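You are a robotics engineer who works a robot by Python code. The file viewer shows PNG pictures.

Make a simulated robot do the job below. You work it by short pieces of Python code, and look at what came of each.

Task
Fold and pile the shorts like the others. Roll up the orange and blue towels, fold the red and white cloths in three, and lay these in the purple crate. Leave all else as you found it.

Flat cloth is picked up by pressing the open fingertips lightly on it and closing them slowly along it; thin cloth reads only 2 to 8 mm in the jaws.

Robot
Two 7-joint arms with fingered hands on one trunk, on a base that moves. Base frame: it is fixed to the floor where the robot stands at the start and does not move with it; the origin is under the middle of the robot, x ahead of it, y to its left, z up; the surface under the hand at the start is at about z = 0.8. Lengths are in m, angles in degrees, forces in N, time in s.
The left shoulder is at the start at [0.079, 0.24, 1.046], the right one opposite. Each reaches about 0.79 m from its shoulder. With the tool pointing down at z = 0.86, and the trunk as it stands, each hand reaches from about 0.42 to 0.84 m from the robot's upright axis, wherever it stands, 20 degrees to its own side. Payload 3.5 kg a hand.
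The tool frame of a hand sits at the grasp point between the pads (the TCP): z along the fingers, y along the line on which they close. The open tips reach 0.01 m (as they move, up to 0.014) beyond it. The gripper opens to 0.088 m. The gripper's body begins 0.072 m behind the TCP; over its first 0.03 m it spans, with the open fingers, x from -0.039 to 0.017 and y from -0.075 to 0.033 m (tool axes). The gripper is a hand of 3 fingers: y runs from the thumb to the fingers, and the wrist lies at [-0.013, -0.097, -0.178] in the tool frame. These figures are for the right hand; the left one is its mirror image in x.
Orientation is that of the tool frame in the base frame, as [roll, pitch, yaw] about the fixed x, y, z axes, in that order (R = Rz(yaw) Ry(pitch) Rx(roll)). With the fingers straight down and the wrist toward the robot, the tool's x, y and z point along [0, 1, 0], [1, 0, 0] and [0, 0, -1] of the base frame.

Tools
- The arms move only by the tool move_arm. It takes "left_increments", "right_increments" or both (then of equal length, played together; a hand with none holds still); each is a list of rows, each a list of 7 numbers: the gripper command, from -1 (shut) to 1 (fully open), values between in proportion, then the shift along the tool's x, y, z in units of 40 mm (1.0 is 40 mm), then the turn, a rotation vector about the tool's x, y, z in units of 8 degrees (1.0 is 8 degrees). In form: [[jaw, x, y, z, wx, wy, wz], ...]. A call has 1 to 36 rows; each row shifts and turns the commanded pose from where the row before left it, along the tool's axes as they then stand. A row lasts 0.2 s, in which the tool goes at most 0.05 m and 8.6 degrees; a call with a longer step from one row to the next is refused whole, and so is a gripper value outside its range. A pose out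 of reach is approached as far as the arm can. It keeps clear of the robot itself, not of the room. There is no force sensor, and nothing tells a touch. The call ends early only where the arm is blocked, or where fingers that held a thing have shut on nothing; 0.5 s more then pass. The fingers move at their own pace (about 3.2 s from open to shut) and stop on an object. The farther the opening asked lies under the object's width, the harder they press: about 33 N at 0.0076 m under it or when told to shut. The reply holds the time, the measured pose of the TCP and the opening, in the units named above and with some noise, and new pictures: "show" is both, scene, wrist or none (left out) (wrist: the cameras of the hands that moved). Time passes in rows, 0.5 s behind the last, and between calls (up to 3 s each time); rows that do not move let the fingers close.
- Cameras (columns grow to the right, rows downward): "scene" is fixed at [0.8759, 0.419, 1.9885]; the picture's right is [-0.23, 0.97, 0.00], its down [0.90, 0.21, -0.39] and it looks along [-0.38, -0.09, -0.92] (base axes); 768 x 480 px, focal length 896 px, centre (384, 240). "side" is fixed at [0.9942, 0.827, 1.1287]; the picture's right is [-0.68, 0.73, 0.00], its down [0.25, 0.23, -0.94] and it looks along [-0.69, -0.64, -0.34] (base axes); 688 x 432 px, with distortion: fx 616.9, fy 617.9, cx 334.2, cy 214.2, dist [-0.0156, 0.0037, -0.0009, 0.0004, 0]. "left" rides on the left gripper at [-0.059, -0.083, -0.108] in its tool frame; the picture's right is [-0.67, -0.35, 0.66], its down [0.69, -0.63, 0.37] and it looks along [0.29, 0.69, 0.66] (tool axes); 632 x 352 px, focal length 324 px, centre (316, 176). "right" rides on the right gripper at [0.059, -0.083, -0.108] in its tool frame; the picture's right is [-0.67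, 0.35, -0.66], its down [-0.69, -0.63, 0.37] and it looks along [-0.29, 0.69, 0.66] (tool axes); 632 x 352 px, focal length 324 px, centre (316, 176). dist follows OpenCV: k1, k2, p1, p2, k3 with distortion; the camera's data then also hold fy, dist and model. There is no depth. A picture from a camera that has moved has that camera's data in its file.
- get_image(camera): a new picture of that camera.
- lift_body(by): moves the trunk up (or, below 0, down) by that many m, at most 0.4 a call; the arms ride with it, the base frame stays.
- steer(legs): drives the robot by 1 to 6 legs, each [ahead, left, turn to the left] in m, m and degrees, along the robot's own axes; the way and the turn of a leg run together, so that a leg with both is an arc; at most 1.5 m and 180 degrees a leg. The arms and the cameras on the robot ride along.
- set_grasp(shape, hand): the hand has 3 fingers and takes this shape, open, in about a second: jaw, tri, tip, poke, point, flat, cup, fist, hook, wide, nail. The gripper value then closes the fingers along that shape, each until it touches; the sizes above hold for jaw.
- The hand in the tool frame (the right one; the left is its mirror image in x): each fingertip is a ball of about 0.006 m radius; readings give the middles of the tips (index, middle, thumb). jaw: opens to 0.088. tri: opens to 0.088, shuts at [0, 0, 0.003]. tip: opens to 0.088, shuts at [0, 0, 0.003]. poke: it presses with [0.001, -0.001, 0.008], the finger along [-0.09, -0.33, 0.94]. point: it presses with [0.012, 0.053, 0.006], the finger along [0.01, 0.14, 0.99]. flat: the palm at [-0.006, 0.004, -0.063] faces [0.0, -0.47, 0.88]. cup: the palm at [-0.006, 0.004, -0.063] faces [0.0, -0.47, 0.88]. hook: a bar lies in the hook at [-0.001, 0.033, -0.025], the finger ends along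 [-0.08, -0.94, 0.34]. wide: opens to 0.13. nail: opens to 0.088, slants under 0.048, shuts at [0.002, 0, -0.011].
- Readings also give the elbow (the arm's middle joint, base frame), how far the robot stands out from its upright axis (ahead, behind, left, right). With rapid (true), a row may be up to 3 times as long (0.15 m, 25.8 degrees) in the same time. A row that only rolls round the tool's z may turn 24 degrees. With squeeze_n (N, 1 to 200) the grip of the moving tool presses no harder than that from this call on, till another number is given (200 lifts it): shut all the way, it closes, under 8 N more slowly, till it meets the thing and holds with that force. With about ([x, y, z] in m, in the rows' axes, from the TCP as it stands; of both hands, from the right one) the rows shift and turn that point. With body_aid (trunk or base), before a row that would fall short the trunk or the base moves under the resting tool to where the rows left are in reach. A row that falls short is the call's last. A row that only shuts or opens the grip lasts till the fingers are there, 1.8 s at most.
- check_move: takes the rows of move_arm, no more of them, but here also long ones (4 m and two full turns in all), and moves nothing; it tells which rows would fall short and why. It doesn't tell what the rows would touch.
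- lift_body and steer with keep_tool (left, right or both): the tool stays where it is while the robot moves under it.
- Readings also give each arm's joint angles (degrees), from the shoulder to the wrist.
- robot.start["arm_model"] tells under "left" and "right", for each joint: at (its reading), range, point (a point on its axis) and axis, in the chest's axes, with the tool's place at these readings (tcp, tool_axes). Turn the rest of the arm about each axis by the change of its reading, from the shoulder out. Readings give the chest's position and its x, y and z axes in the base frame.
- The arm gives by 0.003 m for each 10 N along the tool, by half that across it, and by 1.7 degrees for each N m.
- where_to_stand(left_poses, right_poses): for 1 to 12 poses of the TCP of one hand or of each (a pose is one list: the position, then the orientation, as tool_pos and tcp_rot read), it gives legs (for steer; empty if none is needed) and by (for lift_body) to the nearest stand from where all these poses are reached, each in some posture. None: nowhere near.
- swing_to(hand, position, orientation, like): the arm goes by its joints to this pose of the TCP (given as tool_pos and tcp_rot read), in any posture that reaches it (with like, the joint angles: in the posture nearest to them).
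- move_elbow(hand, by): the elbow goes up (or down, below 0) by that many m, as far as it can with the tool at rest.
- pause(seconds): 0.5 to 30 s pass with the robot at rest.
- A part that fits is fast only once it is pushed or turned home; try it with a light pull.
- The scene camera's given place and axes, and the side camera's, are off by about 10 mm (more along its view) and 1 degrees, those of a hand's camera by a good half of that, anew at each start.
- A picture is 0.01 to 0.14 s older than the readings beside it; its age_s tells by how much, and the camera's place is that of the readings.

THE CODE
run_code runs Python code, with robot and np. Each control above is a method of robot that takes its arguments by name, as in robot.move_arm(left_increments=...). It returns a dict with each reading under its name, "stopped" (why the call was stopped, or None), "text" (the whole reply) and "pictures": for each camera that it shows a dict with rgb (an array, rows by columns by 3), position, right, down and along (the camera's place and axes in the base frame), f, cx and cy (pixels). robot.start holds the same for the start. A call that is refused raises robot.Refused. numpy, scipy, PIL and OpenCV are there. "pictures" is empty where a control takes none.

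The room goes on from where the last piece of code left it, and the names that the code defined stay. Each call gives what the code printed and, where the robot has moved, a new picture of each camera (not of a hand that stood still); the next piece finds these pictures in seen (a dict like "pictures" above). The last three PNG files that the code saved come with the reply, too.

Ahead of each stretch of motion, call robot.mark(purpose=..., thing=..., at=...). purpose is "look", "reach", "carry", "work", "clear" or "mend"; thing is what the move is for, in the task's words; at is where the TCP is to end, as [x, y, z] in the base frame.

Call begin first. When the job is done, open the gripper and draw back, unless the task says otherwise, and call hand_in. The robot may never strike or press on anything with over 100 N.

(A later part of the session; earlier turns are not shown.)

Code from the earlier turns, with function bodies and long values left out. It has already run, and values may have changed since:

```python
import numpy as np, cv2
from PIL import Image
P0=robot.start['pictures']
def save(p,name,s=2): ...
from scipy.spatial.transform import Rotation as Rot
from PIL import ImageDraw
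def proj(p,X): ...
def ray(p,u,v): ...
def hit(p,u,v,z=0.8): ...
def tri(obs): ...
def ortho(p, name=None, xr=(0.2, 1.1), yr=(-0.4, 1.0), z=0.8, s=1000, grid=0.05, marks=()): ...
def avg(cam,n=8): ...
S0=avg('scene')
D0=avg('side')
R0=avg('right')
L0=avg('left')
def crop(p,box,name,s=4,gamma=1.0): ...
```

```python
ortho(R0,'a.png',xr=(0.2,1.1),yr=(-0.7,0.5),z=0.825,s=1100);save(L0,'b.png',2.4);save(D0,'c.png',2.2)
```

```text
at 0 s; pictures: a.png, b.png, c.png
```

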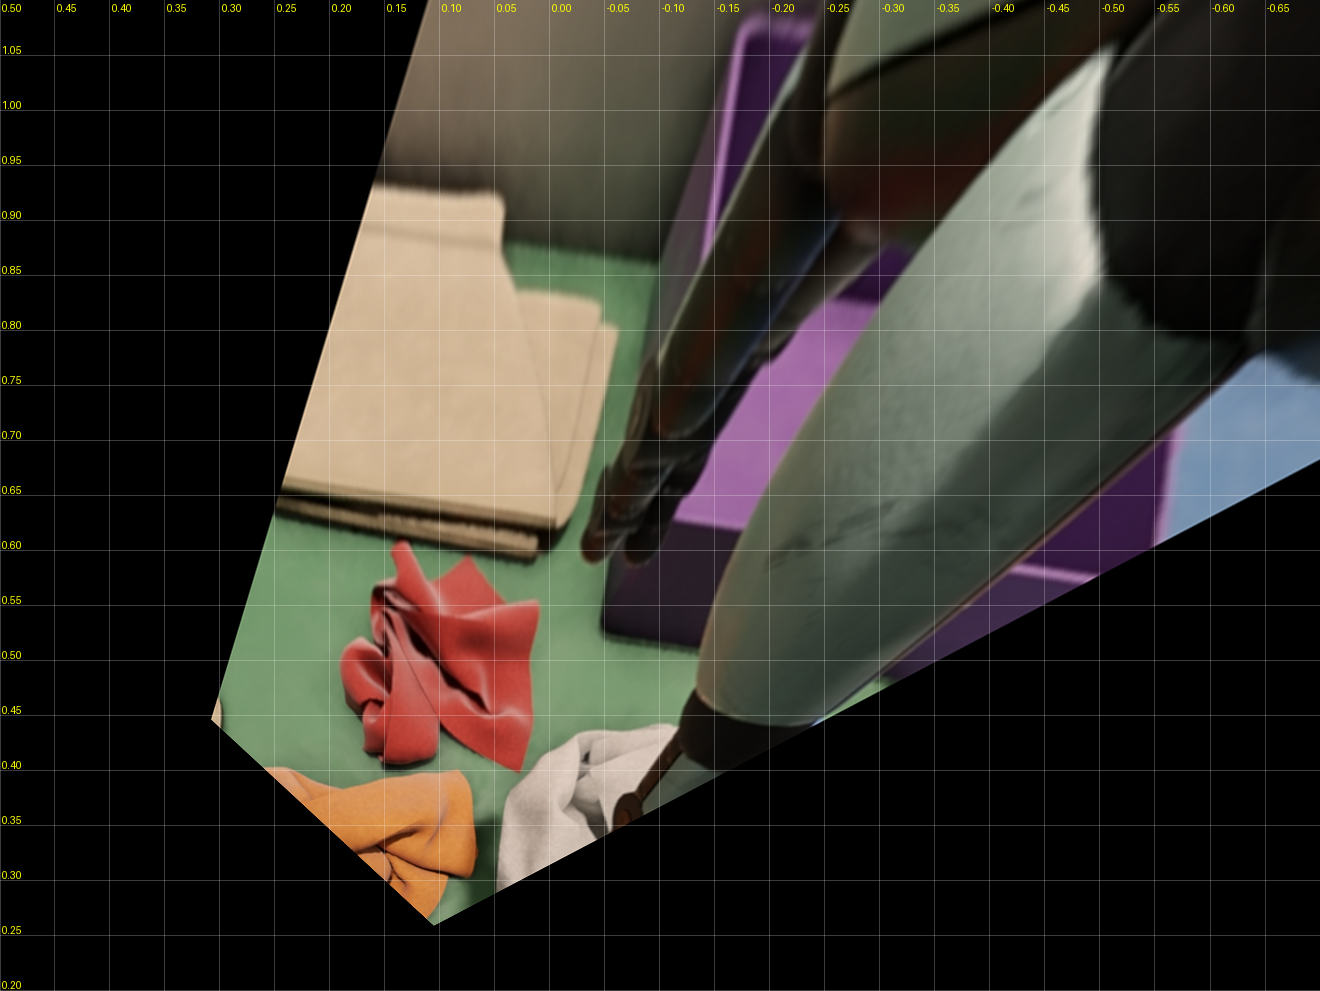

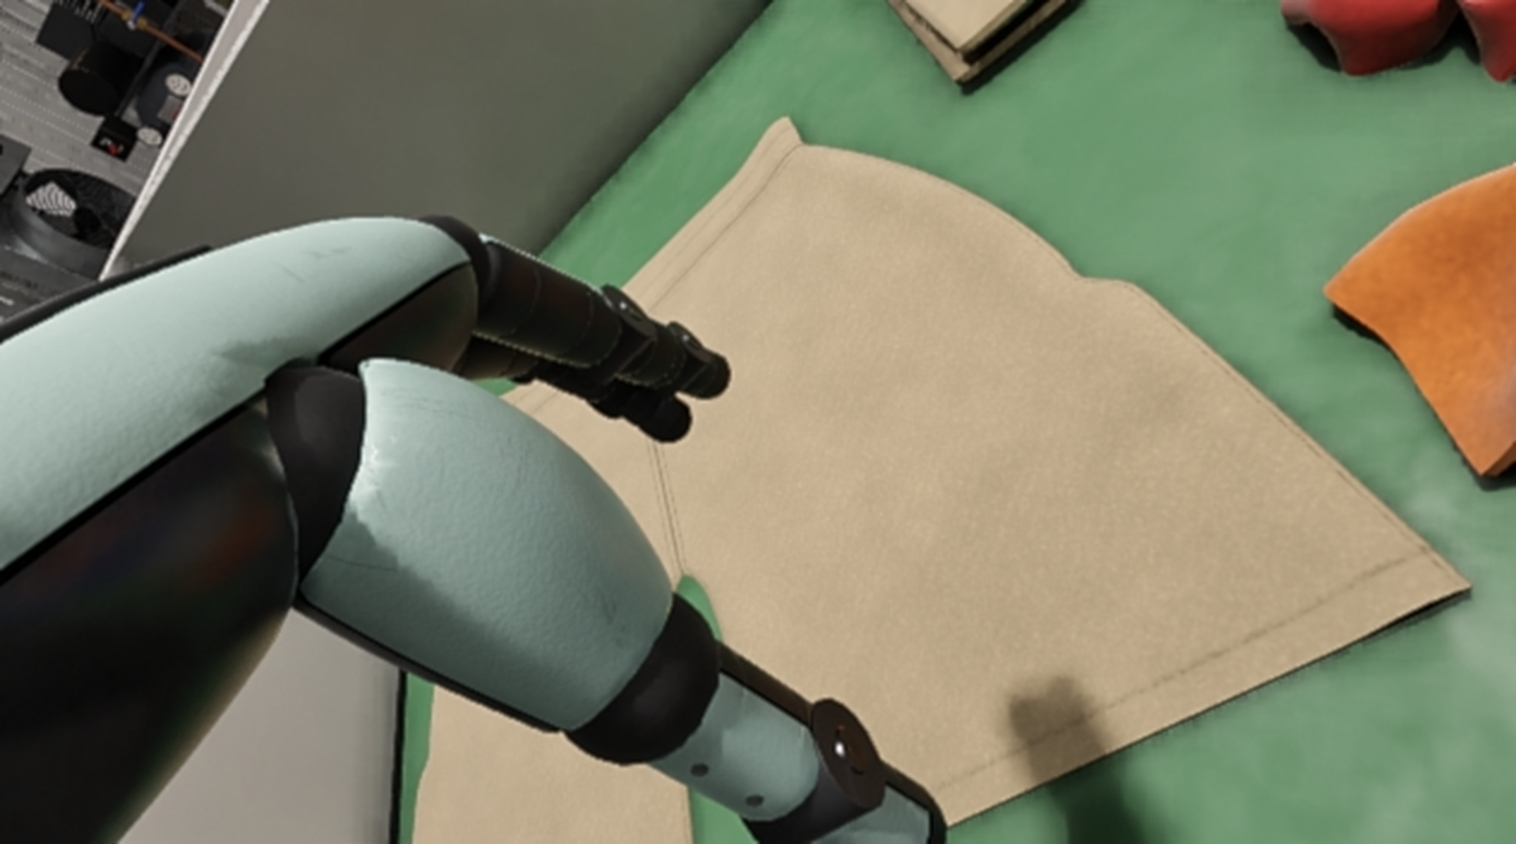

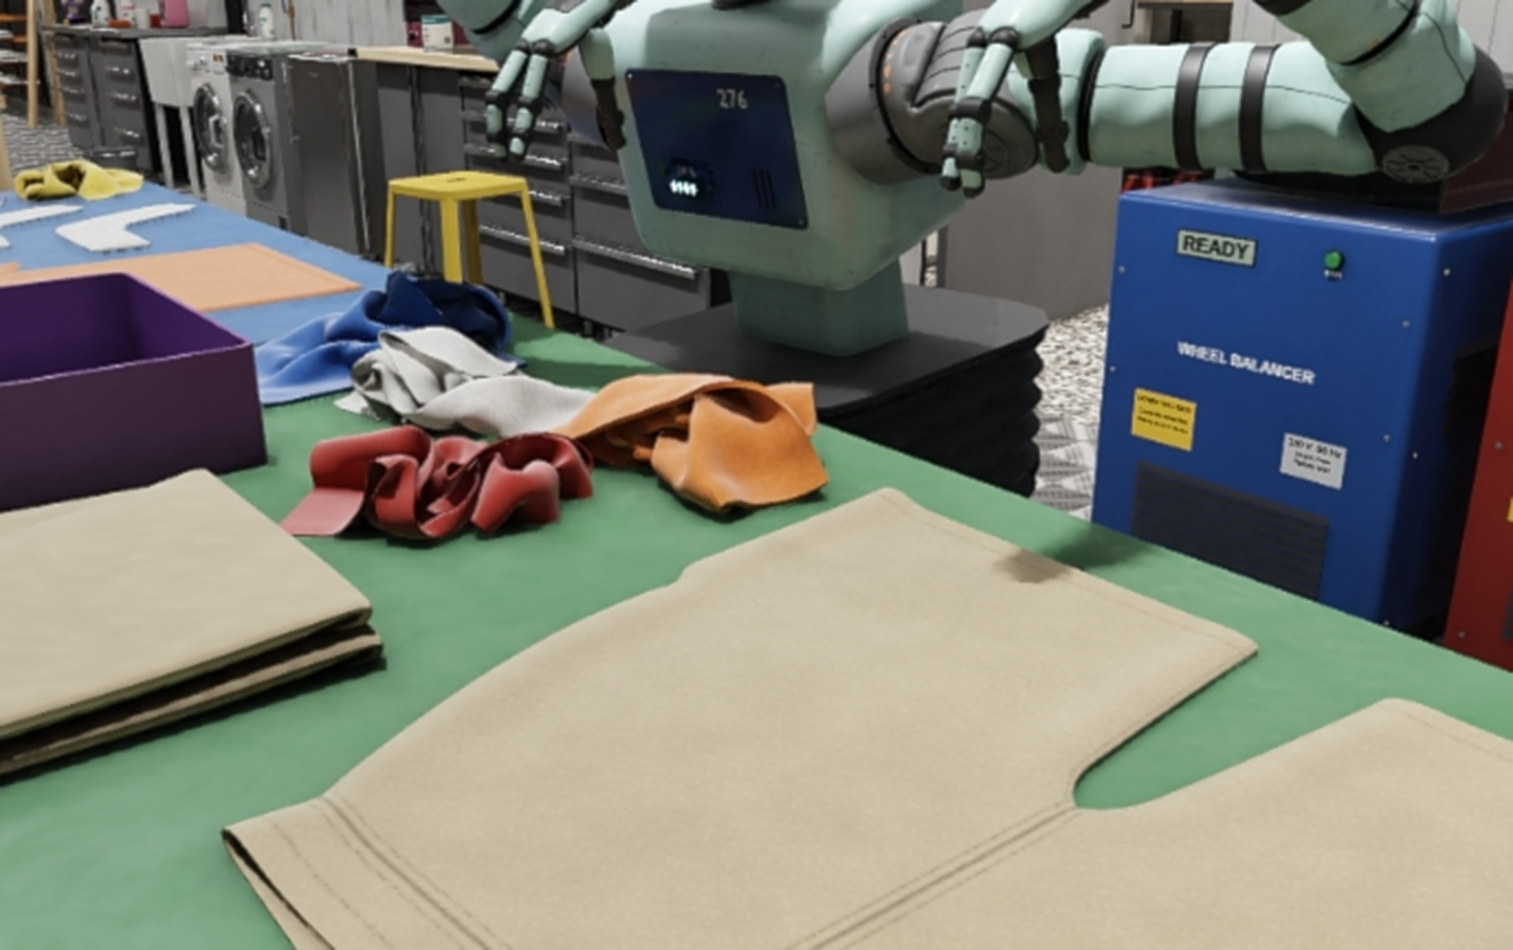

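```python
import time
TH=np.radians(-8.4); U=np.array([np.cos(TH),np.sin(TH),0]);V=np.array([-np.sin(TH),np.cos(TH),0]);Z=np.array([0,0,1.])
def T(X): X=np.asarray(X); return np.round(np.array([X@U,X@V,X[2]]),4)
def B(u,v,z): return u*U+v*V+z*Z
def grid(p,box,name,s=6,gamma=1.0,step=10,marks=()):
    im=p['rgb'][box[1]:box[3],box[0]:box[2]]
    if gamma!=1: im=(255*(im/255.)**gamma).astype(np.uint8)
    I=Image.fromarray(im).resize((int(im.shape[1]*s),int(im.shape[0]*s)),Image.BICUBIC);D=ImageDraw.Draw(I,'RGBA')
    for x in range((box[0]//step+1)*step,box[2],step):
        c=(x-box[0]+0.5)*s;D.line([(c,0),(c,I.size[1])],fill=(255,255,255,45));D.text((c+1,1),str(x),fill=(255,255,0,255))
    for y in range((box[1]//step+1)*step,box[3],step):
        c=(y-box[1]+0.5)*s;D.line([(0,c),(I.size[0],c)],fill=(255,255,255,45));D.text((1,c+1),str(y),fill=(255,255,0,255))
    for m in marks:
        if np.all(np.isfinite(m)):
            c=(m[0]-box[0]+0.5)*s;r=(m[1]-box[1]+0.5)*s;D.ellipse([c-4,r-4,c+4,r+4],outline=(0,255,255,255))
    if name: I.save(name)
    return I
def RM(rpy): return Rot.from_euler('xyz',rpy,degrees=True).as_matrix()
def tips(r,h): return np.array(r[h+'_tool_pos'])+np.array(r[h+'_fingertips'])@RM(r[h+'_tcp_rot']).T
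def hcat(ims,name):
    W=sum(i.size[0] for i in ims);H=max(i.size[1] for i in ims);O=Image.new('RGB',(W,H));x=0
    for i in ims:O.paste(i,(x,0));x+=i.size[0]
    O.save(name)
r0=robot.start
for nm,p in (('a.png',S0),('b.png',D0)):
    ims=[]
    for h in ('right','left'):
        uv=proj(p,tips(r0,h));c=uv.mean(0).astype(int);print(h,uv.round(1))
        ims.append(grid(p,(max(0,c[0]-45),max(0,c[1]-40),c[0]+45,c[1]+40),None,8,0.7,marks=uv))
    hcat(ims,nm)
print('crotch',[T(x) if i==0 else x for i,x in enumerate(tri([(S0,577,391),(D0,489,367),(L0,285,240)]))])
print('hem',[T(x) if i==0 else x for i,x in enumerate(tri([(S0,409,191),(D0,403,222),(L0,612,246)]))])
print('red corner',[T(x) if i==0 else x for i,x in enumerate(tri([(S0,179,355),(D0,127,242),(R0,275,116)]))])
print('crate bottom',[T(x) if i==0 else x for i,x in enumerate(tri([(S0,108,289),(D0,121,210),(R0,318,207)]))])
print('crate top',[T(x) if i==0 else x for i,x in enumerate(tri([(S0,88,264),(D0,114,156)]))])
print('pile',[T(x) if i==0 else x for i,x in enumerate(tri([(S0,122,340),(D0,92,213),(R0,322,145)]))])
print('pileL',[T(x) if i==0 else x for i,x in enumerate(tri([(S0,306,417),(D0,168,275),(L0,401,22)]))])
print('floor',T(hit(S0,768,0,0)),T(hit(S0,768,265,0)),T(hit(S0,390,130,0)),T(hit(S0,380,0,0)))
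for p,u,v in ((R0,532,0),(R0,630,158),(L0,108,0),(L0,42,115)):
    d=ray(p,u,v);t=(0.93-p['position']@U)/(d@U);print('wall top',T(p['position']+t*d))
print('wall base',T(hit(R0,388,112)),T(hit(R0,349,58)),T(hit(L0,322,0)),T(hit(L0,225,106)))
```

```text
right [[187.2 130.4]
 [176.6 128.9]
 [207.9  63.9]]
left [[474.6 181.1]
 [485.4 185.8]
 [493.8 113.3]]
right [[235.8  68.9]
 [230.   68.8]
 [281.3  62.8]]
left [[434.   82.7]
 [442.8  85.6]
 [481.   74.5]]
crotch [array([0.4528, 0.6751, 0.8069]), [array([-2.9,  1.3]), array([ 0.5, -0.6]), array([-1.3,  2.1])]]
hem [array([0.2575, 0.3607, 0.8097]), [array([-1.3, -0.4]), array([-1.4, -0.4]), array([-3.2,  4.4])]]
red corner [array([0.6   , 0.1618, 0.8028]), [array([ 1.7, -1. ]), array([-3.7, -1.3]), array([-1.9,  0.8])]]
crate bottom [array([0.5536, 0.0234, 0.801 ]), [array([-0.3,  0.1]), array([-1.1, -1.1]), array([-1.8,  0.3])]]
crate top [array([0.5508, 0.0195, 0.8868]), [array([-0.3,  0.2]), array([ 0.3, -0.1])]]
pile [array([0.6163, 0.0867, 0.8273]), [array([-0.7, -0.2]), array([-0.8, -0.8]), array([-1.6, -0. ])]]
pileL [array([0.6204, 0.3571, 0.8315]), [array([-1.9, -0.5]), array([-1.2, -1.6]), array([-1.1,  3.2])]]
floor [-1.0191  0.9368  0.    ] [-0.2539  1.104   0.    ] [-0.2618  0.1322  0.    ] [-0.6277 -0.0422  0.    ]
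wall top [0.93   0.0518 1.1111]
wall top [ 0.93   -0.2844  1.1213]
wall top [0.93   0.7128 1.1126]
wall top [0.93  1.042 1.11 ]
wall base [0.919  0.0214 0.8   ] [0.9165 0.1683 0.8   ] [0.9312 0.4281 0.8   ] [0.935  0.7799 0.8   ]
at 0 s; pictures: a.png, b.png
```

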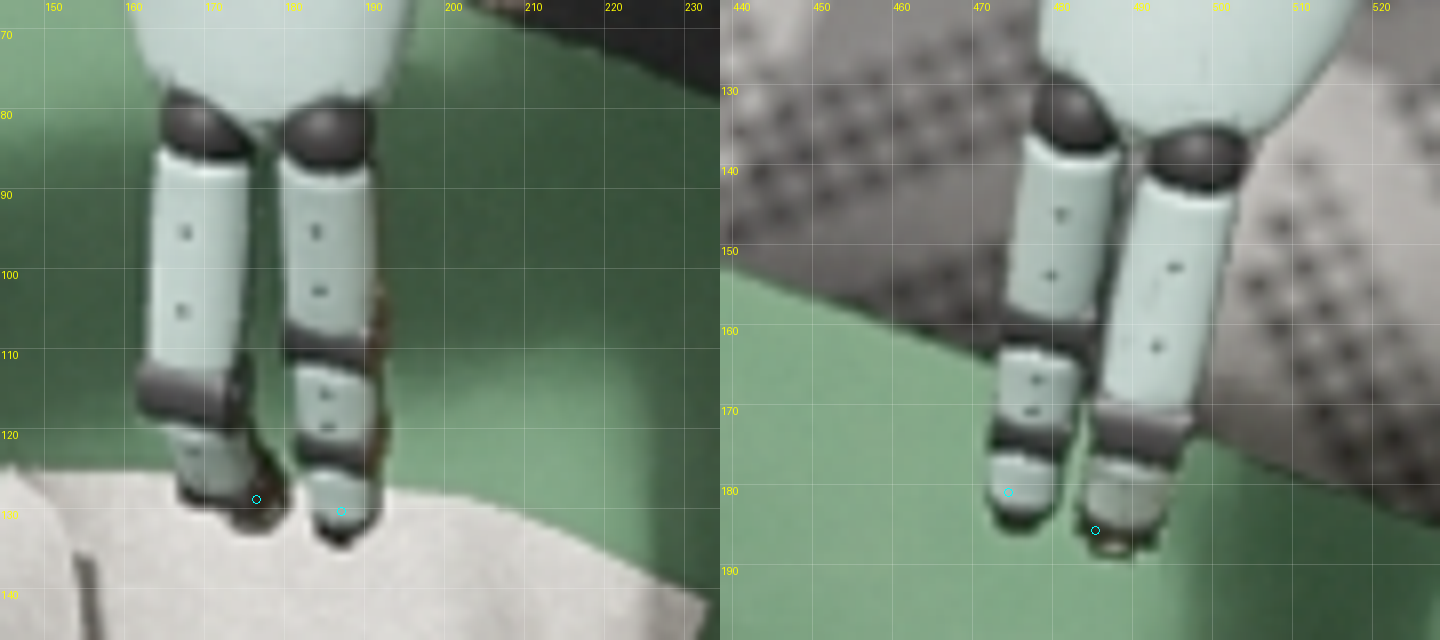

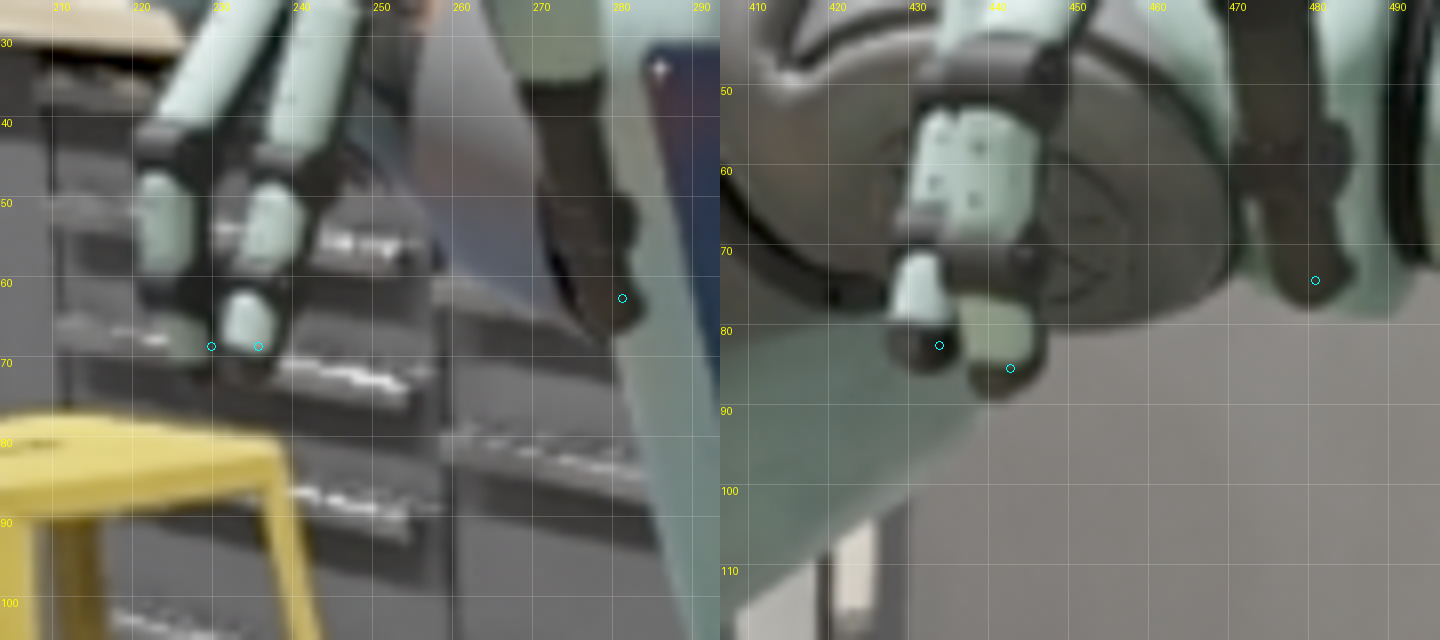

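```python
grid(S0,(120,0,420,170),'a.png',4.5,0.45,step=20);grid(D0,(250,90,520,270),'b.png',4.5,0.5,step=20)
AM=robot.start['arm_model']
def fk(h,q):
    m=AM[h];R=np.eye(3);t=np.zeros(3);pts=[];axs=[]
    for i in range(7):
        a=np.array(m['axis'][i]);a=a/np.linalg.norm(a);p=np.array(m['point'][i])
        pts.append(R@p+t);axs.append(R@a)
        Ri=Rot.from_rotvec(a*np.radians(q[i]-m['at'][i])).as_matrix()
        t=R@(p-Ri@p)+t;R=R@Ri
    return R@np.array(m['tcp'])+t,R@np.array(m['tool_axes']).T,np.array(pts),np.array(axs)
def chest(r): return np.array(r['chest position']),np.array(r['chest axes']).T
for h in ('left','right'):
    p,R,pts,axs=fk(h,AM[h]['at']);c,C=chest(r0);print(c+C@p,np.round(C@R,2));print(np.round(c+pts@C.T,3))
def ori(yaw=0,pitch=0,roll=0):
    # yaw: direction of tool y from U (deg, to the left); pitch>0: fingers swing toward tool y; roll: about tool y
    R=np.stack([V,U,-Z],1)
    return Rot.from_rotvec(Z*np.radians(yaw)).as_matrix()@R@Rot.from_rotvec([-np.radians(pitch),0,0]).as_matrix()@Rot.from_rotvec([0,np.radians(roll),0]).as_matrix()
def rpy(R): return Rot.from_matrix(R).as_euler('xyz',degrees=True).round(2).tolist()
def pose(p,R): return list(np.round(p,4))+rpy(R)
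print(np.round(ori(0,30),2))
for nm,l,r in [
 ('A start',[pose(B(.70,.88,.81),ori(-90))],[pose(B(.31,.97,.81),ori(90))]),
 ('B start',[pose(B(.31,.97,.81),ori(-90))],[pose(B(.70,.88,.81),ori(90))]),
 ('A all',[pose(B(.70,.88,.81),ori(-90)),pose(B(.70,.48,.81),ori(-90))],[pose(B(.31,.97,.81),ori(90)),pose(B(.31,.39,.81),ori(90))]),
 ('B all',[pose(B(.31,.97,.81),ori(-90)),pose(B(.31,.39,.81),ori(-90))],[pose(B(.70,.88,.81),ori(90)),pose(B(.70,.48,.81),ori(90))]),
 ('waist',[pose(B(.73,.66,.81),ori(0))],[pose(B(.73,.49,.81),ori(0))]),
 ('pile',[pose(B(.87,.33,.84),ori(0,20))],[pose(B(.87,.16,.84),ori(0,20))]),
 ]:
    try:
        o=robot.where_to_stand(left_poses=l,right_poses=r);print(nm,{k:v for k,v in o.items() if k in('legs','by','text')})
    except Exception as e: print(nm,e)
```

```text
[0.33077748 0.41616167 1.03231837] [[ 0.  1.  0.]
 [ 1. -0.  0.]
 [ 0.  0. -1.]]
[[0.089 0.173 1.041]
 [0.079 0.24  1.046]
 [0.056 0.327 1.042]
 [0.021 0.536 1.049]
 [0.094 0.519 1.108]
 [0.233 0.429 1.21 ]
 [0.267 0.429 1.166]]
[0.33717915 0.0446361  1.01865451] [[ 0.  1.  0.]
 [ 1. -0.  0.]
 [ 0.  0. -1.]]
[[ 0.089 -0.173  1.041]
 [ 0.11  -0.23   1.07 ]
 [ 0.181 -0.238  1.125]
 [ 0.349 -0.228  1.255]
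 [ 0.327 -0.135  1.247]
 [ 0.24   0.032  1.196]
 [ 0.273  0.032  1.152]]
[[ 0.15  0.86  0.49]
 [ 0.99 -0.13 -0.07]
 [ 0.    0.5  -0.87]]
A start {'text': 'legs: None\nby: None', 'legs': None, 'by': None}
B start {'text': 'legs: [[0.15, 0.675, 0.0], [0.0, 0.0, 30.0]]\nby: 0.0', 'legs': [[0.15, 0.675, 0.0], [0.0, 0.0, 30.0]], 'by': 0.0}
A all {'text': 'legs: None\nby: None', 'legs': None, 'by': None}
B all {'text': 'legs: None\nby: None', 'legs': None, 'by': None}
waist {'text': 'legs: [[0.15, 0.45, 0.0]]\nby: 0.0', 'legs': [[0.15, 0.45, 0.0]], 'by': 0.0}
pile {'text': 'legs: [[0.15, 0.3, 0.0], [0.0, 0.0, -15.0]]\nby: 0.0', 'legs': [[0.15, 0.3, 0.0], [0.0, 0.0, -15.0]], 'by': 0.0}
at 0 s; pictures: scene, side, a.png, b.png
```

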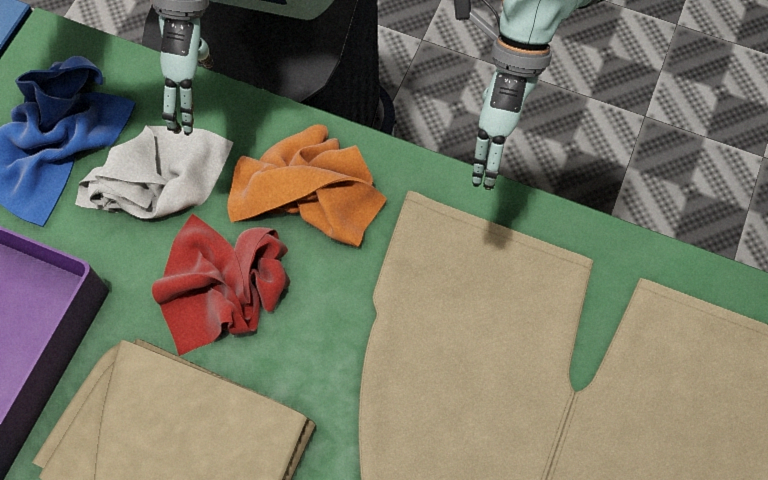

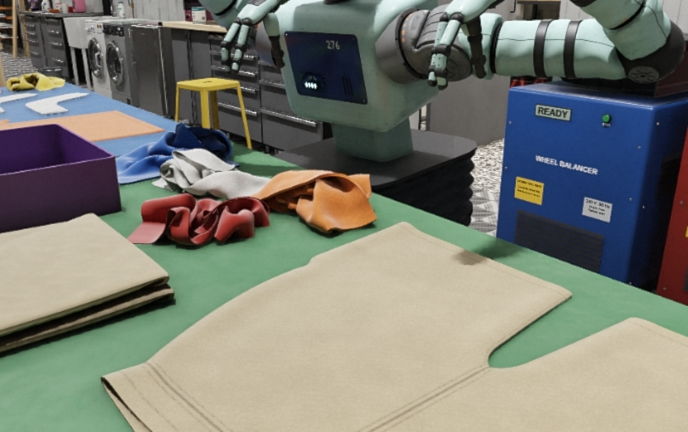

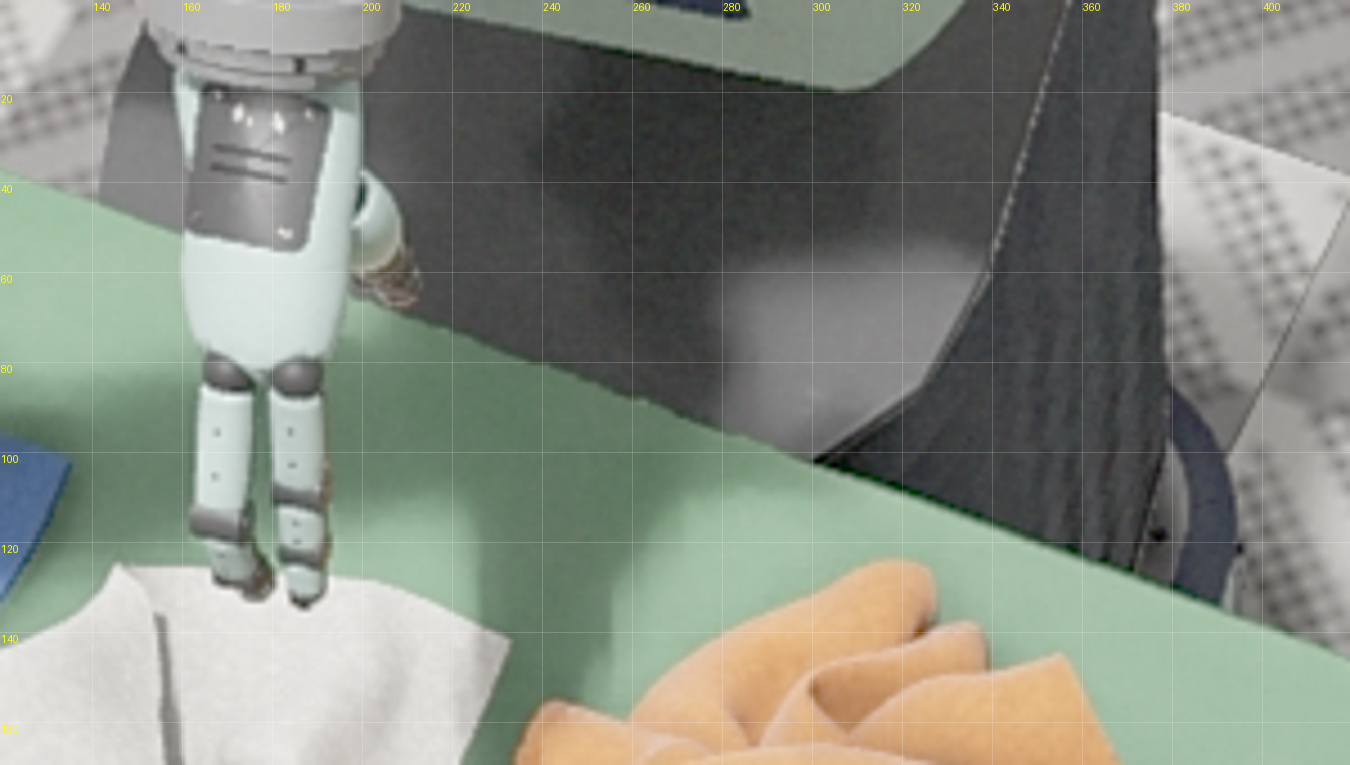

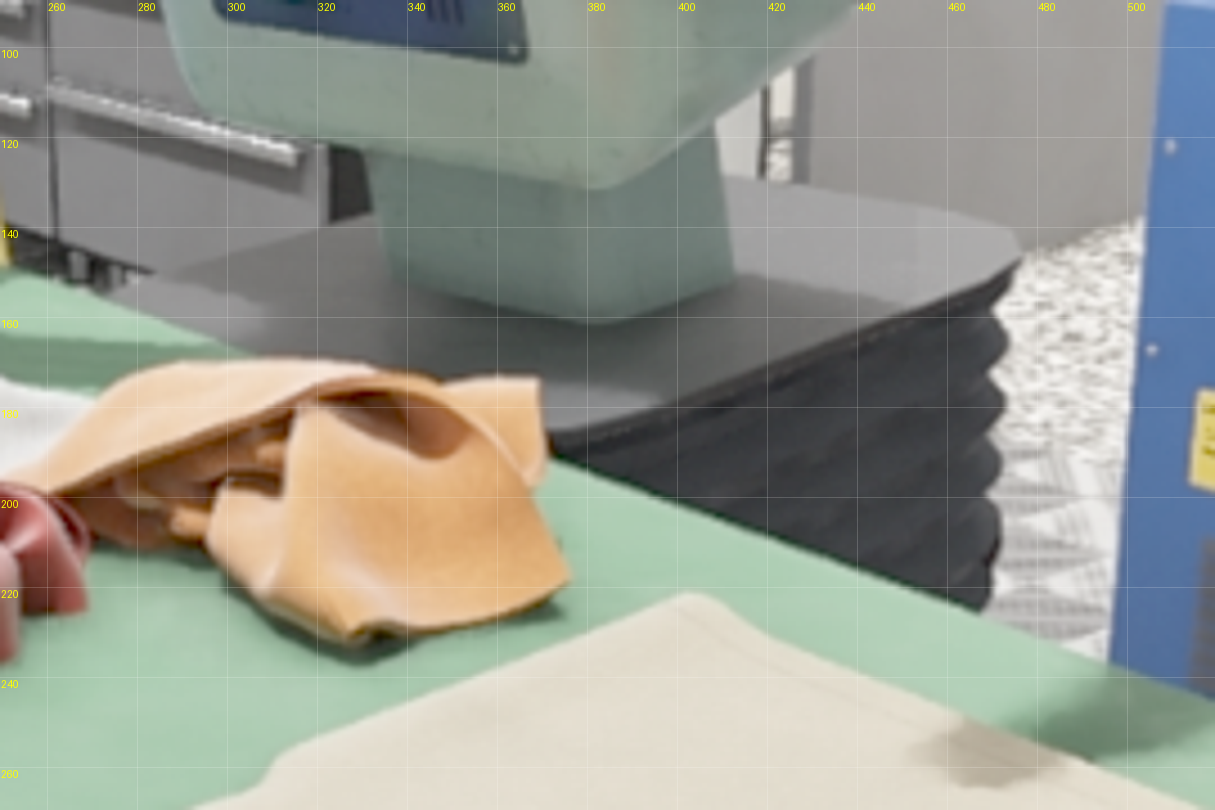

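```python
for z in (0.65,0.7,0.72,0.75,0.78):
    print(z,'scene',[hit(S0,u,v,z)[:2].round(3) for u,v in ((357,0),(339,60),(324,85),(300,102),(141,44),(153,3))],'side',[hit(D0,u,v,z)[:2].round(3) for u,v in ((476,147),(468,155),(397,181),(372,186),(272,155))])
print('edge',[T(hit(S0,u,v)) for u,v in ((34,8),(140,44),(300,102),(420,146),(767,271))])
print('right edge',[T(hit(S0,u,v)) for u,v in ((32,10),(0,58))])
print('left edge',[T(hit(L0,u,v)) for u,v in ((169,283),(166,350))])
print('shorts L',[T(hit(L0,u,v,0.806)) for u,v in ((180,287),(177,322),(172,350),(328,49),(334,60),(612,246),(451,116),(285,240))])
print('shorts D',[T(hit(D0,u,v,0.806)) for u,v in ((101,377),(148,362),(403,222),(571,295),(634,318),(489,367))])
print('shorts S',[T(hit(S0,u,v,0.806)) for u,v in ((409,191),(593,260),(640,278),(577,391),(548,479),(375,316),(361,479))])
print('pile R',[T(hit(R0,u,v,0.83)) for u,v in ((353,50),(346,58),(322,145),(368,105),(371,115))])
print('crate',[T(hit(R0,u,v,0.887)) for u,v in ((423,94),(490,351),(470,326))],[T(hit(D0,u,v,0.887)) for u,v in ((114,156),(56,124),(0,131),(0,174))])
```

```text
0.65 scene [array([-0.126,  0.13 ]), array([0.008, 0.13 ]), array([0.064, 0.118]), array([0.107, 0.086]), array([ 0.057, -0.223]), array([-0.033, -0.231])] side [array([-0.752, -0.177]), array([-0.644, -0.141]), array([-0.274, -0.131]), array([-0.194, -0.151]), array([-0.23 , -0.583])]
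0.7 scene [array([-0.089,  0.14 ]), array([0.04 , 0.141]), array([0.094, 0.129]), array([0.136, 0.099]), array([ 0.087, -0.199]), array([ 0.001, -0.207])] side [array([-0.57 , -0.072]), array([-0.473, -0.039]), array([-0.142, -0.031]), array([-0.07 , -0.049]), array([-0.102, -0.436])]
0.72 scene [array([-0.074,  0.145]), array([0.053, 0.145]), array([0.106, 0.133]), array([0.147, 0.104]), array([ 0.1  , -0.189]), array([ 0.014, -0.197])] side [array([-0.497, -0.03 ]), array([-0.405,  0.001]), array([-0.089,  0.009]), array([-0.02 , -0.008]), array([-0.051, -0.377])]
0.75 scene [array([-0.051,  0.151]), array([0.072, 0.152]), array([0.125, 0.14 ]), array([0.164, 0.111]), array([ 0.118, -0.175]), array([ 0.035, -0.183])] side [array([-0.388,  0.033]), array([-0.302,  0.062]), array([-0.009,  0.069]), array([0.054, 0.053]), array([ 0.026, -0.289])]
0.78 scene [array([-0.029,  0.158]), array([0.092, 0.158]), array([0.143, 0.147]), array([0.182, 0.118]), array([ 0.136, -0.16 ]), array([ 0.055, -0.168])] side [array([-0.278,  0.096]), array([-0.199,  0.122]), array([0.07 , 0.129]), array([0.129, 0.114]), array([ 0.103, -0.2  ])]
edge [array([ 0.1713, -0.3207,  0.8   ]), array([ 0.1695, -0.1288,  0.8   ]), array([0.1731, 0.1503, 0.8   ]), array([0.1764, 0.3494, 0.8   ]), array([0.1818, 0.8787, 0.8   ])]
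right edge [array([ 0.1759, -0.3216,  0.8   ]), array([ 0.2749, -0.3212,  0.8   ])]
left edge [array([0.5569, 1.02  , 0.8   ]), array([0.4216, 1.019 , 0.8   ])]
shorts L [array([0.5205, 0.9655, 0.806 ]), array([0.4543, 0.9729, 0.806 ]), array([0.4101, 0.9869, 0.806 ]), array([0.7581, 0.4693, 0.806 ]), array([0.7166, 0.4699, 0.806 ]), array([0.2599, 0.3567, 0.806 ]), array([0.4537, 0.383 , 0.806 ]), array([0.4552, 0.6725, 0.806 ])]
shorts D [array([0.736 , 0.4699, 0.806 ]), array([0.6936, 0.4732, 0.806 ]), array([0.2501, 0.3564, 0.806 ]), array([0.2661, 0.6423, 0.806 ]), array([0.2614, 0.7129, 0.806 ]), array([0.4527, 0.6746, 0.806 ])]
shorts S [array([0.2556, 0.3622, 0.806 ]), array([0.2601, 0.644 , 0.806 ]), array([0.2618, 0.7133, 0.806 ]), array([0.4494, 0.6783, 0.806 ]), array([0.5735, 0.6773, 0.806 ]), array([0.4523, 0.3879, 0.806 ]), array([0.6629, 0.4536, 0.806 ])]
pile R [array([0.8899, 0.1744, 0.83  ]), array([0.8435, 0.1692, 0.83  ]), array([0.6159, 0.0854, 0.83  ]), array([0.8042, 0.0738, 0.83  ]), array([0.7907, 0.0565, 0.83  ])]
crate [array([0.9175, 0.0151, 0.887 ]), array([ 0.5589, -0.2925,  0.887 ]), array([ 0.5574, -0.2376,  0.887 ])] [array([0.5515, 0.0204, 0.887 ]), array([ 0.5519, -0.2931,  0.887 ]), array([ 0.6512, -0.292 ,  0.887 ]), array([0.7137, 0.0193, 0.887 ])]
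at 0 s; pictures: none, as the robot has not moved
```

```python
LAST=dict(robot.start); CMD={}; JAW={'left':1.0,'right':1.0}
def meas(h,r=None):
    r=r or LAST; return np.array(r[h+'_tool_pos']),RM(r[h+'_tcp_rot'])
def sync(hs=('left','right')):
    for h in hs: CMD[h]=meas(h)
sync()
def rows_from(p,R,traj):
    out=[]
    for (q,Q,j) in traj:
        d=R.T@(q-p)/0.04; w=np.degrees(Rot.from_matrix(R.T@Q).as_rotvec())/8
        out.append([float(np.clip(j,-1,1))]+[float(x) for x in d]+[float(x) for x in w]); p,R=q,Q
    return out
def slerp(R0,R1,t): return R0@Rot.from_rotvec(t*Rot.from_matrix(R0.T@R1).as_rotvec()).as_matrix()
def ang(R0,R1): return np.degrees(np.linalg.norm(Rot.from_matrix(R0.T@R1).as_rotvec()))
def line(p0,R0,p1,R1,j,n): return [(p0+(p1-p0)*t,slerp(R0,R1,t),j) for t in np.arange(1,n+1)/n]
def chk(h,p,R,n=8):
    o=robot.check_move(**{h+'_increments':rows_from(*CMD[h],line(*CMD[h],np.array(p),R,1,n))}); return o['text']
Rd=ori(8.4)
for x in (0.7,0.78,0.84,0.9):
    print(x,chk('right',[x,-0.12,0.82],Rd));print()
print(chk('right',[0.9,-0.12,0.85],ori(8.4,30)))
print(chk('right',[0.98,-0.12,0.85],ori(8.4,30)))
print(chk('right',[0.8,-0.12,1.3],ori(8.4,80)))
```

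```text
0.7 every row is in reach
right fingertips at the last pose, as now bent (base frame): [[0.748, -0.116, 0.82], [0.749, -0.13, 0.819], [0.649, -0.121, 0.821]]

0.78 every row is in reach
right fingertips at the last pose, as now bent (base frame): [[0.828, -0.116, 0.82], [0.829, -0.13, 0.819], [0.729, -0.121, 0.821]]

0.84 right hand would fall short: row 8 (row 8: joint 7 at its end (1 is at the shoulder); short by 0.058 m and 0.0 degrees; the last pose is in reach with the trunk moved by -0.1 m; with body_aid the robot looks for a place from which the rows are in reach)
right fingertips at the last pose, as now bent (base frame): [[0.888, -0.116, 0.82], [0.889, -0.13, 0.819], [0.789, -0.121, 0.821]]

0.9 right hand would fall short: row 7, 8 (row 7: joint 7 at its end (1 is at the shoulder); short by 0.048 m and 0.0 degrees; no clear posture reaches the last pose from here; it does with the base 0.2 m ahead and 0.0 to the left; with body_aid the robot looks for a place from which the rows are in reach)
right fingertips at the last pose, as now bent (base frame): [[0.948, -0.116, 0.82], [0.949, -0.13, 0.819], [0.849, -0.121, 0.821]]

right hand would fall short: row 8 (row 8: the arm is stretched; short by 0.048 m and 2.0 degrees; the last pose is in reach with the trunk moved by -0.1 m; with body_aid the robot looks for a place from which the rows are in reach)
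right fingertips at the last pose, as now bent (base frame): [[0.943, -0.116, 0.875], [0.944, -0.13, 0.874], [0.856, -0.121, 0.826]]
right hand would fall short: row 7, 8 (row 7: the arm is stretched; short by 0.056 m and 3.0 degrees; no clear posture reaches the last pose from here; it does with the base 0.2 m ahead and 0.0 to the left; with body_aid the robot looks for a place from which the rows are in reach)
right fingertips at the last pose, as now bent (base frame): [[1.023, -0.116, 0.875], [1.024, -0.13, 0.874], [0.936, -0.121, 0.826]]
right hand would fall short: row 7, 8 (row 7: joint 1, 3, 5 at its end (1 is at the shoulder); short by 0.059 m and 9.0 degrees; another posture of the arm reaches the last pose; with body_aid the robot looks for a place from which the rows are in reach)
right fingertips at the last pose, as now bent (base frame): [[0.809, -0.116, 1.35], [0.81, -0.13, 1.35], [0.791, -0.121, 1.252]]
at 0 s; pictures: scene, side
```

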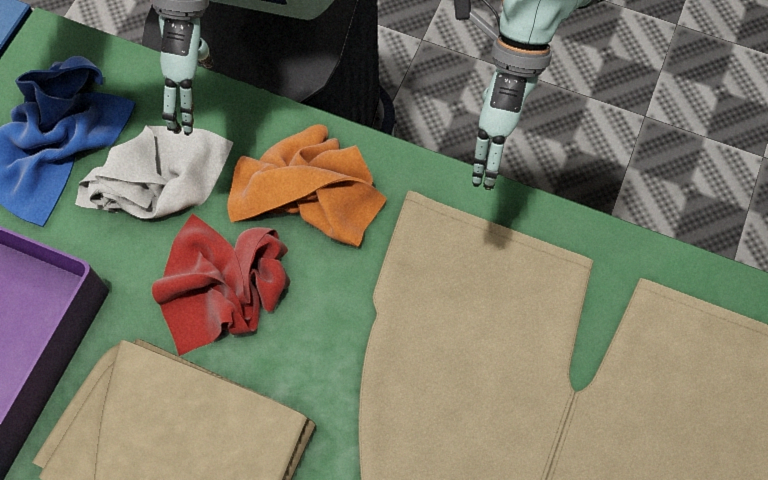

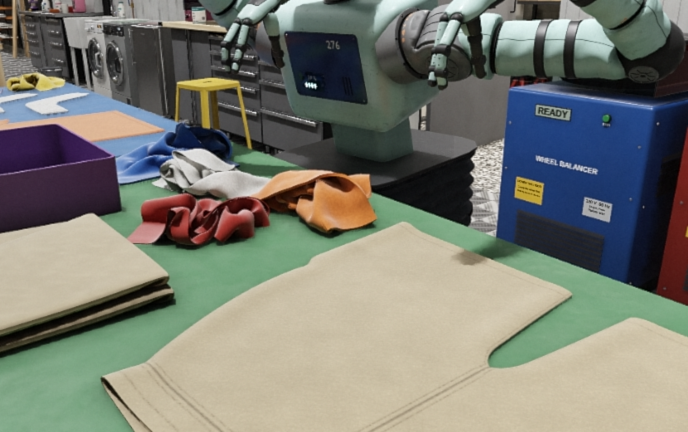

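```python
def chkpath(L=None,R=None,n=4,short=True):
    kw={}
    for h,w in (('left',L),('right',R)):
        if w is None: continue
        p,Q=CMD[h];tr=[]
        for (q,S) in w:
            tr+=line(p,Q,np.array(q,float),S,1,n);p,Q=np.array(q,float),S
        kw[h+'_increments']=rows_from(*CMD[h],tr)
    t=robot.check_move(**kw)['text']
    return '\n'.join(l for l in t.split('\n') if 'fingertips' not in l)
def o0(yaw,pitch=0,roll=0): return ori(yaw+8.4,pitch,roll)
print(np.round(o0(90,0,20),2))
for yl in (-90,-70):
    L=[([.35,.10,.9],o0(yl)),([.35,.10,.81],o0(yl)),([.35,-.02,1.02],o0(yl)),([.35,-.07,1.05],o0(yl)),([.35,-.17,.96],o0(yl)),([.35,-.215,.82],o0(yl))]
    print('L',yl,chkpath(L=[L[0],L[1],L[2],L[3],L[4],L[5]],R=[([.6,-.3,1.0],o0(30))]*6))
for yr,ro in ((90,0),(90,20),(90,-20),(70,0),(70,-20)):
    R=[([.72,0,.9],o0(yr,0,ro)),([.72,0,.81],o0(yr,0,ro)),([.72,-.055,.93],o0(yr,0,ro)),([.72,-.06,.95],o0(yr,0,ro)),([.72,-.1,.9],o0(yr,0,ro)),([.72,-.115,.82],o0(yr,0,ro))]
    print('R',yr,ro,chkpath(R=R))
```

```text
[[-0.94 -0.   -0.34]
 [-0.    1.   -0.  ]
 [ 0.34  0.   -0.94]]
L -90 left hand would fall short: row 10, 11, 12, 13, 14, 15, 16, 17, 18, 19, 20, 21, 22, 23, 24 (row 10: joint 1, 2 at its end (1 is at the shoulder); short by 0.009 m and 0.0 degrees; the last pose is in reach with the trunk moved by 0.05 m; with body_aid the robot looks for a place from which the rows are in reach)
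right hand would fall short: row 4, 5, 6, 7, 8, 9, 10, 11, 12, 13, 14, 15, 16, 17, 18, 19, 20, 21, 22, 23, 24 (row 4: joint 7 at its end (1 is at the shoulder); short by 0.071 m and 6.0 degrees; another posture of the arm reaches the last pose; with body_aid the robot looks for a place from which the rows are in reach)
L -70 left hand would fall short: row 2, 3, 4, 11, 12, 13, 14, 15, 16, 17, 18, 19, 20, 21, 22, 23, 24 (row 2: joint 4 at its end (1 is at the shoulder); short by 0.02 m and 4.0 degrees; another posture of the arm reaches the last pose; with body_aid the robot looks for a place from which the rows are in reach)
right hand would fall short: row 4, 5, 6, 7, 8, 9, 10, 11, 12, 13, 14, 15, 16, 17, 18, 19, 20, 21, 22, 23, 24 (row 4: joint 7 at its end (1 is at the shoulder); short by 0.071 m and 6.0 degrees; another posture of the arm reaches the last pose; with body_aid the robot looks for a place from which the rows are in reach)
R 90 0 right hand would fall short: row 3, 4, 5, 6, 7, 8, 9, 10, 11, 12, 13, 14, 15, 16, 17, 18, 19, 20, 21, 22, 23, 24 (row 3: joint 7 at its end (1 is at the shoulder); short by 0.064 m and 15.0 degrees; the last pose is in reach with the trunk moved by -0.1 m; with body_aid the robot looks for a place from which the rows are in reach)
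R 90 20 right hand would fall short: row 3, 4, 5, 6, 7, 8, 9, 10, 11, 12, 13, 14, 15, 16, 17, 18, 19, 20, 21, 22, 23, 24 (row 3: joint 7 at its end (1 is at the shoulder); short by 0.083 m and 19.0 degrees; no clear posture reaches the last pose from here; it does with the base 0.2 m ahead and 0.0 to the left; with body_aid the robot looks for a place from which the rows are in reach)
R 90 -20 right hand would fall short: row 3, 4, 5, 6, 7, 8, 9, 10, 11, 12, 13, 14, 15, 16, 17, 18, 19, 20, 21, 22, 23, 24 (row 3: joint 7 at its end (1 is at the shoulder); short by 0.028 m and 6.0 degrees; another posture of the arm reaches the last pose; with body_aid the robot looks for a place from which the rows are in reach)
R 70 0 right hand would fall short: row 3, 4, 5, 6, 7, 8, 9, 10, 11, 12, 13, 14, 15, 16, 17, 18, 19, 20, 21, 22, 23, 24 (row 3: joint 7 at its end (1 is at the shoulder); short by 0.026 m and 5.0 degrees; another posture of the arm reaches the last pose; with body_aid the robot looks for a place from which the rows are in reach)
R 70 -20 right hand would fall short: row 4, 5, 6, 7, 8, 9, 10, 11, 12, 13, 14, 15, 16, 17, 18, 19, 20, 21, 22, 23, 24 (row 4: joint 7 at its end (1 is at the shoulder); short by 0.083 m and 15.0 degrees; another posture of the arm reaches the last pose; with body_aid the robot looks for a place from which the rows are in reach)
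at 0 s; pictures: scene, side
```

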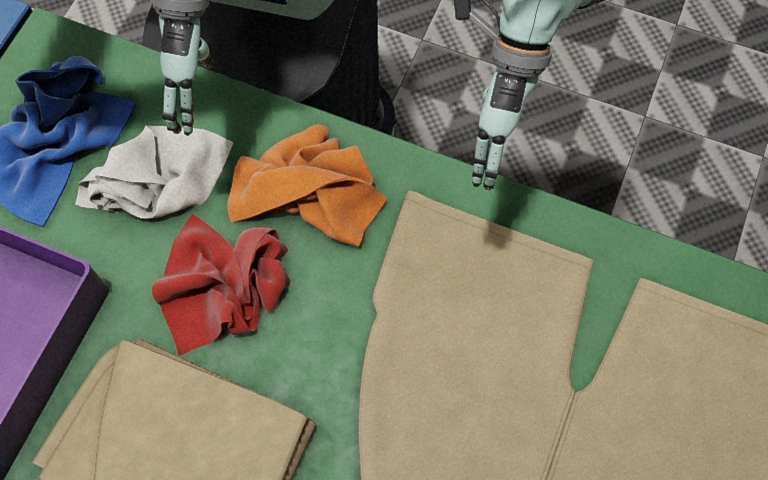

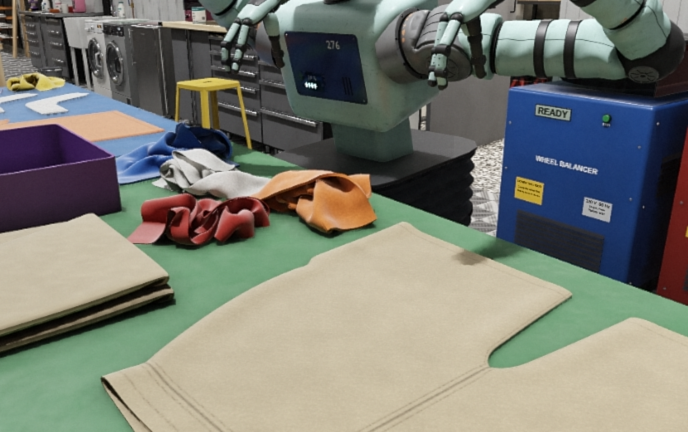

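```python
from scipy.optimize import least_squares
def rotm(a,t):
    K=np.array([[0,-a[2],a[1]],[a[2],0,-a[0]],[-a[1],a[0],0]]);return np.eye(3)+np.sin(t)*K+(1-np.cos(t))*K@K
MOD={}
for h in ('left','right'):
    m=AM[h];A=np.array(m['axis']);A/=np.linalg.norm(A,axis=1)[:,None]
    Ta=np.array(m['tool_axes']).T;u_,_,v_=np.linalg.svd(Ta)
    MOD[h]=(A,np.array(m['point']),np.array(m['at']),np.array(m['tcp']),u_@v_,np.array(m['range']))
def fk(h,q):
    A,Pn,at,tcp,Ta,_=MOD[h];R=np.eye(3);t=np.zeros(3);pts=np.zeros((7,3));axs=np.zeros((7,3))
    for i in range(7):
        pts[i]=R@Pn[i]+t;axs[i]=R@A[i];Ri=rotm(A[i],np.radians(q[i]-at[i]));t=R@(Pn[i]-Ri@Pn[i])+t;R=R@Ri
    return R@tcp+t,R@Ta,pts,axs
def rv(R):
    c=np.clip((np.trace(R)-1)/2,-1,1);a=np.arccos(c);w=np.array([R[2,1]-R[1,2],R[0,2]-R[2,0],R[1,0]-R[0,1]])/2;s=np.linalg.norm(w)
    return w*(a/s if s>1e-8 else 1)
def ik(h,p,R,q,ch=None,it=60,center=0.0,lim=True):
    c,C=ch or CH0;p=C.T@(np.array(p)-c);R=C.T@R;q=np.array(q,float);rg=MOD[h][5];mid=rg.mean(1);hw=(rg[:,1]-rg[:,0])/2
    for k in range(it):
        x,Q,pts,axs=fk(h,q);e=np.r_[p-x,0.25*rv(R@Q.T)]
        if np.linalg.norm(e)<3e-4 and (center==0 or k>25):break
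        J=np.r_[np.cross(axs,x-pts).T,0.25*axs.T];Ji=J.T@np.linalg.inv(J@J.T+1e-4*np.eye(6));dq=Ji@e
        if center and k<25:
            n=np.linalg.svd(J)[2][-1];g=-((q-mid)/hw)**7;dq+=n*np.clip(n@g*center,-0.08,0.08)
        m=np.abs(dq).max()
        if m>0.3:dq*=0.3/m
        q=q+np.degrees(dq)
        if lim:q=np.clip(q,rg[:,0],rg[:,1])
    x,Q,pts,axs=fk(h,q);e=np.r_[p-x,0.25*rv(R@Q.T)]
    return q,np.linalg.norm(e),c+C@pts[3],np.min(np.minimum(q-rg[:,0],rg[:,1]-q))
CH0=chest(r0)
def sols(h,p,R,ch=None,n=30):
    rs=np.random.RandomState(0);rg=MOD[h][5];out=[]
    for i in range(n):
        q,e,el,m=ik(h,p,R,rs.uniform(rg[:,0],rg[:,1])*0.8,ch,80,center=1.0)
        if e<2e-3 and not any(np.abs(q-o[0]).max()<25 for o in out): out.append((q,el,m))
    return sorted(out,key=lambda o:-o[2])
for nm,h,p,R in (('R far',"right",[.70,0,.81],o0(90,0,-25)),('R far end',"right",[.70,-.115,.81],o0(90,0,-25)),('R waist','right',[.73,-.09,.81],o0(15)),('R mid','right',[.5,-.15,.81],o0(0)),('R high','right',[.75,-.09,1.28],o0(10,70)),('R mid90','right',[.5,-.15,.81],o0(90)),
  ('L near','left',[.35,.1,.81],o0(-90)),('L apex','left',[.35,-.05,1.03],o0(-90)),('L end','left',[.35,-.2,.82],o0(-90))):
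    print(nm)
    for q,el,m in sols(h,p,R)[:4]: print('   ',q.round(0),el.round(2),round(m))
```

```text
R far
    [ 86.  27. -55.  55. 102. -61. -47.] [ 0.4  -0.26  0.98] 50
    [ 105.   32. -100.   55.  -55.   36.   96.] [ 0.41 -0.26  1.06] 47
    [ 98.  32. -85.  55. 126. -43. -56.] [ 0.41 -0.27  1.03] 38
    [ 76.  13. -18.  55.  77. -82. -47.] [ 0.38 -0.22  0.92] 36
R far end
    [ 99.  48. -93.  63. -58.  42.  86.] [ 0.39 -0.34  1.06] 54
    [ 80.  42. -53.  63. 112. -63. -55.] [ 0.38 -0.35  0.98] 52
    [  68.   14.    4.   62.   77. -101.  -53.] [ 0.37 -0.25  0.89] 37
    [  71.   32.  -28.   63. -129.   80.   83.] [ 0.37 -0.32  0.93] 35
R waist
    [ 94.  36. -74.  58.  83. -60.  51.] [ 0.41 -0.29  1.02] 56
    [ 78.  24. -34.  57.  61. -80.  43.] [ 0.39 -0.27  0.94] 47
    [ 74.   8.  -2.  57.  38. -89.  30.] [ 0.38 -0.21  0.91] 31
    [ 108.   36. -106.   58. -101.   42. -152.] [ 0.41 -0.28  1.08] 20
R mid
    [  36.   -1.   -4.  126.   47. -141.   65.] [ 0.23 -0.21  0.77] 18
    [  60.   55.  -46.  128.   73. -113.  109.] [ 0.31 -0.43  0.93] 16
    [ 36.  -9.   1. 126. 113. 138. 128.] [ 0.22 -0.17  0.77] 14
    [ 112.   65. -109.  129. -156.   74.  -95.] [ 0.35 -0.4   1.13] 8
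R high
    [113.  52. -63.  79.  21. -51.  92.] [ 0.38 -0.34  1.15] 57
    [ 94.  30. -17.  78.  17. -54.  51.] [ 0.41 -0.27  1.04] 53
    [ 94.   5.  15.  78.  11. -54.  15.] [ 0.4  -0.17  1.01] 28
    [108. -16.  53.  79. 159.  51. 130.] [ 0.37 -0.07  1.05] 5
R mid90
    [ 57.  55. -34. 103. 120. -90. -16.] [ 0.3  -0.44  0.93] 41
    [ 94.  71. -89. 105. -71.  51. 112.] [ 0.33 -0.45  1.08] 39
    [  51.   45.  -21.  103. -129.  107.  103.] [ 0.3  -0.41  0.88] 35
    [ 119.   66. -123.  104.  -37.   37.   94.] [ 0.34 -0.41  1.15] 24
L near
    [  32.   22.  -11.  136.  122. -142.   29.] [0.22 0.33 0.78] 8
    [  38.   43.  -22.  137. -140.  108.  127.] [0.25 0.41 0.84] 7
    [ 43.  52. -29. 137. 106. -94.  12.] [0.26 0.44 0.88] 7
    [  58.   67.  -49.  138. -116.   69.  148.] [0.28 0.47 0.97] 6
L apex
    [ 99.  37. -40. 119. 126. -99.  46.] [0.41 0.29 1.07] 25
    [  85.   10.  -19.  119.  140. -150.   75.] [0.4  0.19 0.96] 14
    [145.  55. -96. 121. -59.  43. 161.] [0.32 0.32 1.27] 11
    [  86.   14.  -21.  119. -155.  142.  139.] [0.4  0.21 0.97] 9
L end
    [ 88.  11. -67.  99.  85. -75.  34.] [0.39 0.18 0.96] 34
    [ 146.    6. -122.   99.   58.    3.   74.] [0.33 0.08 1.22] 24
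    [ 147.    5. -122.   99. -114.   -4. -111.] [0.33 0.08 1.22] 23
    [  68.   -2.  -49.   99. -163.  102.  147.] [0.33 0.15 0.87] 1
at 0 s; pictures: none, as the robot has not moved
```

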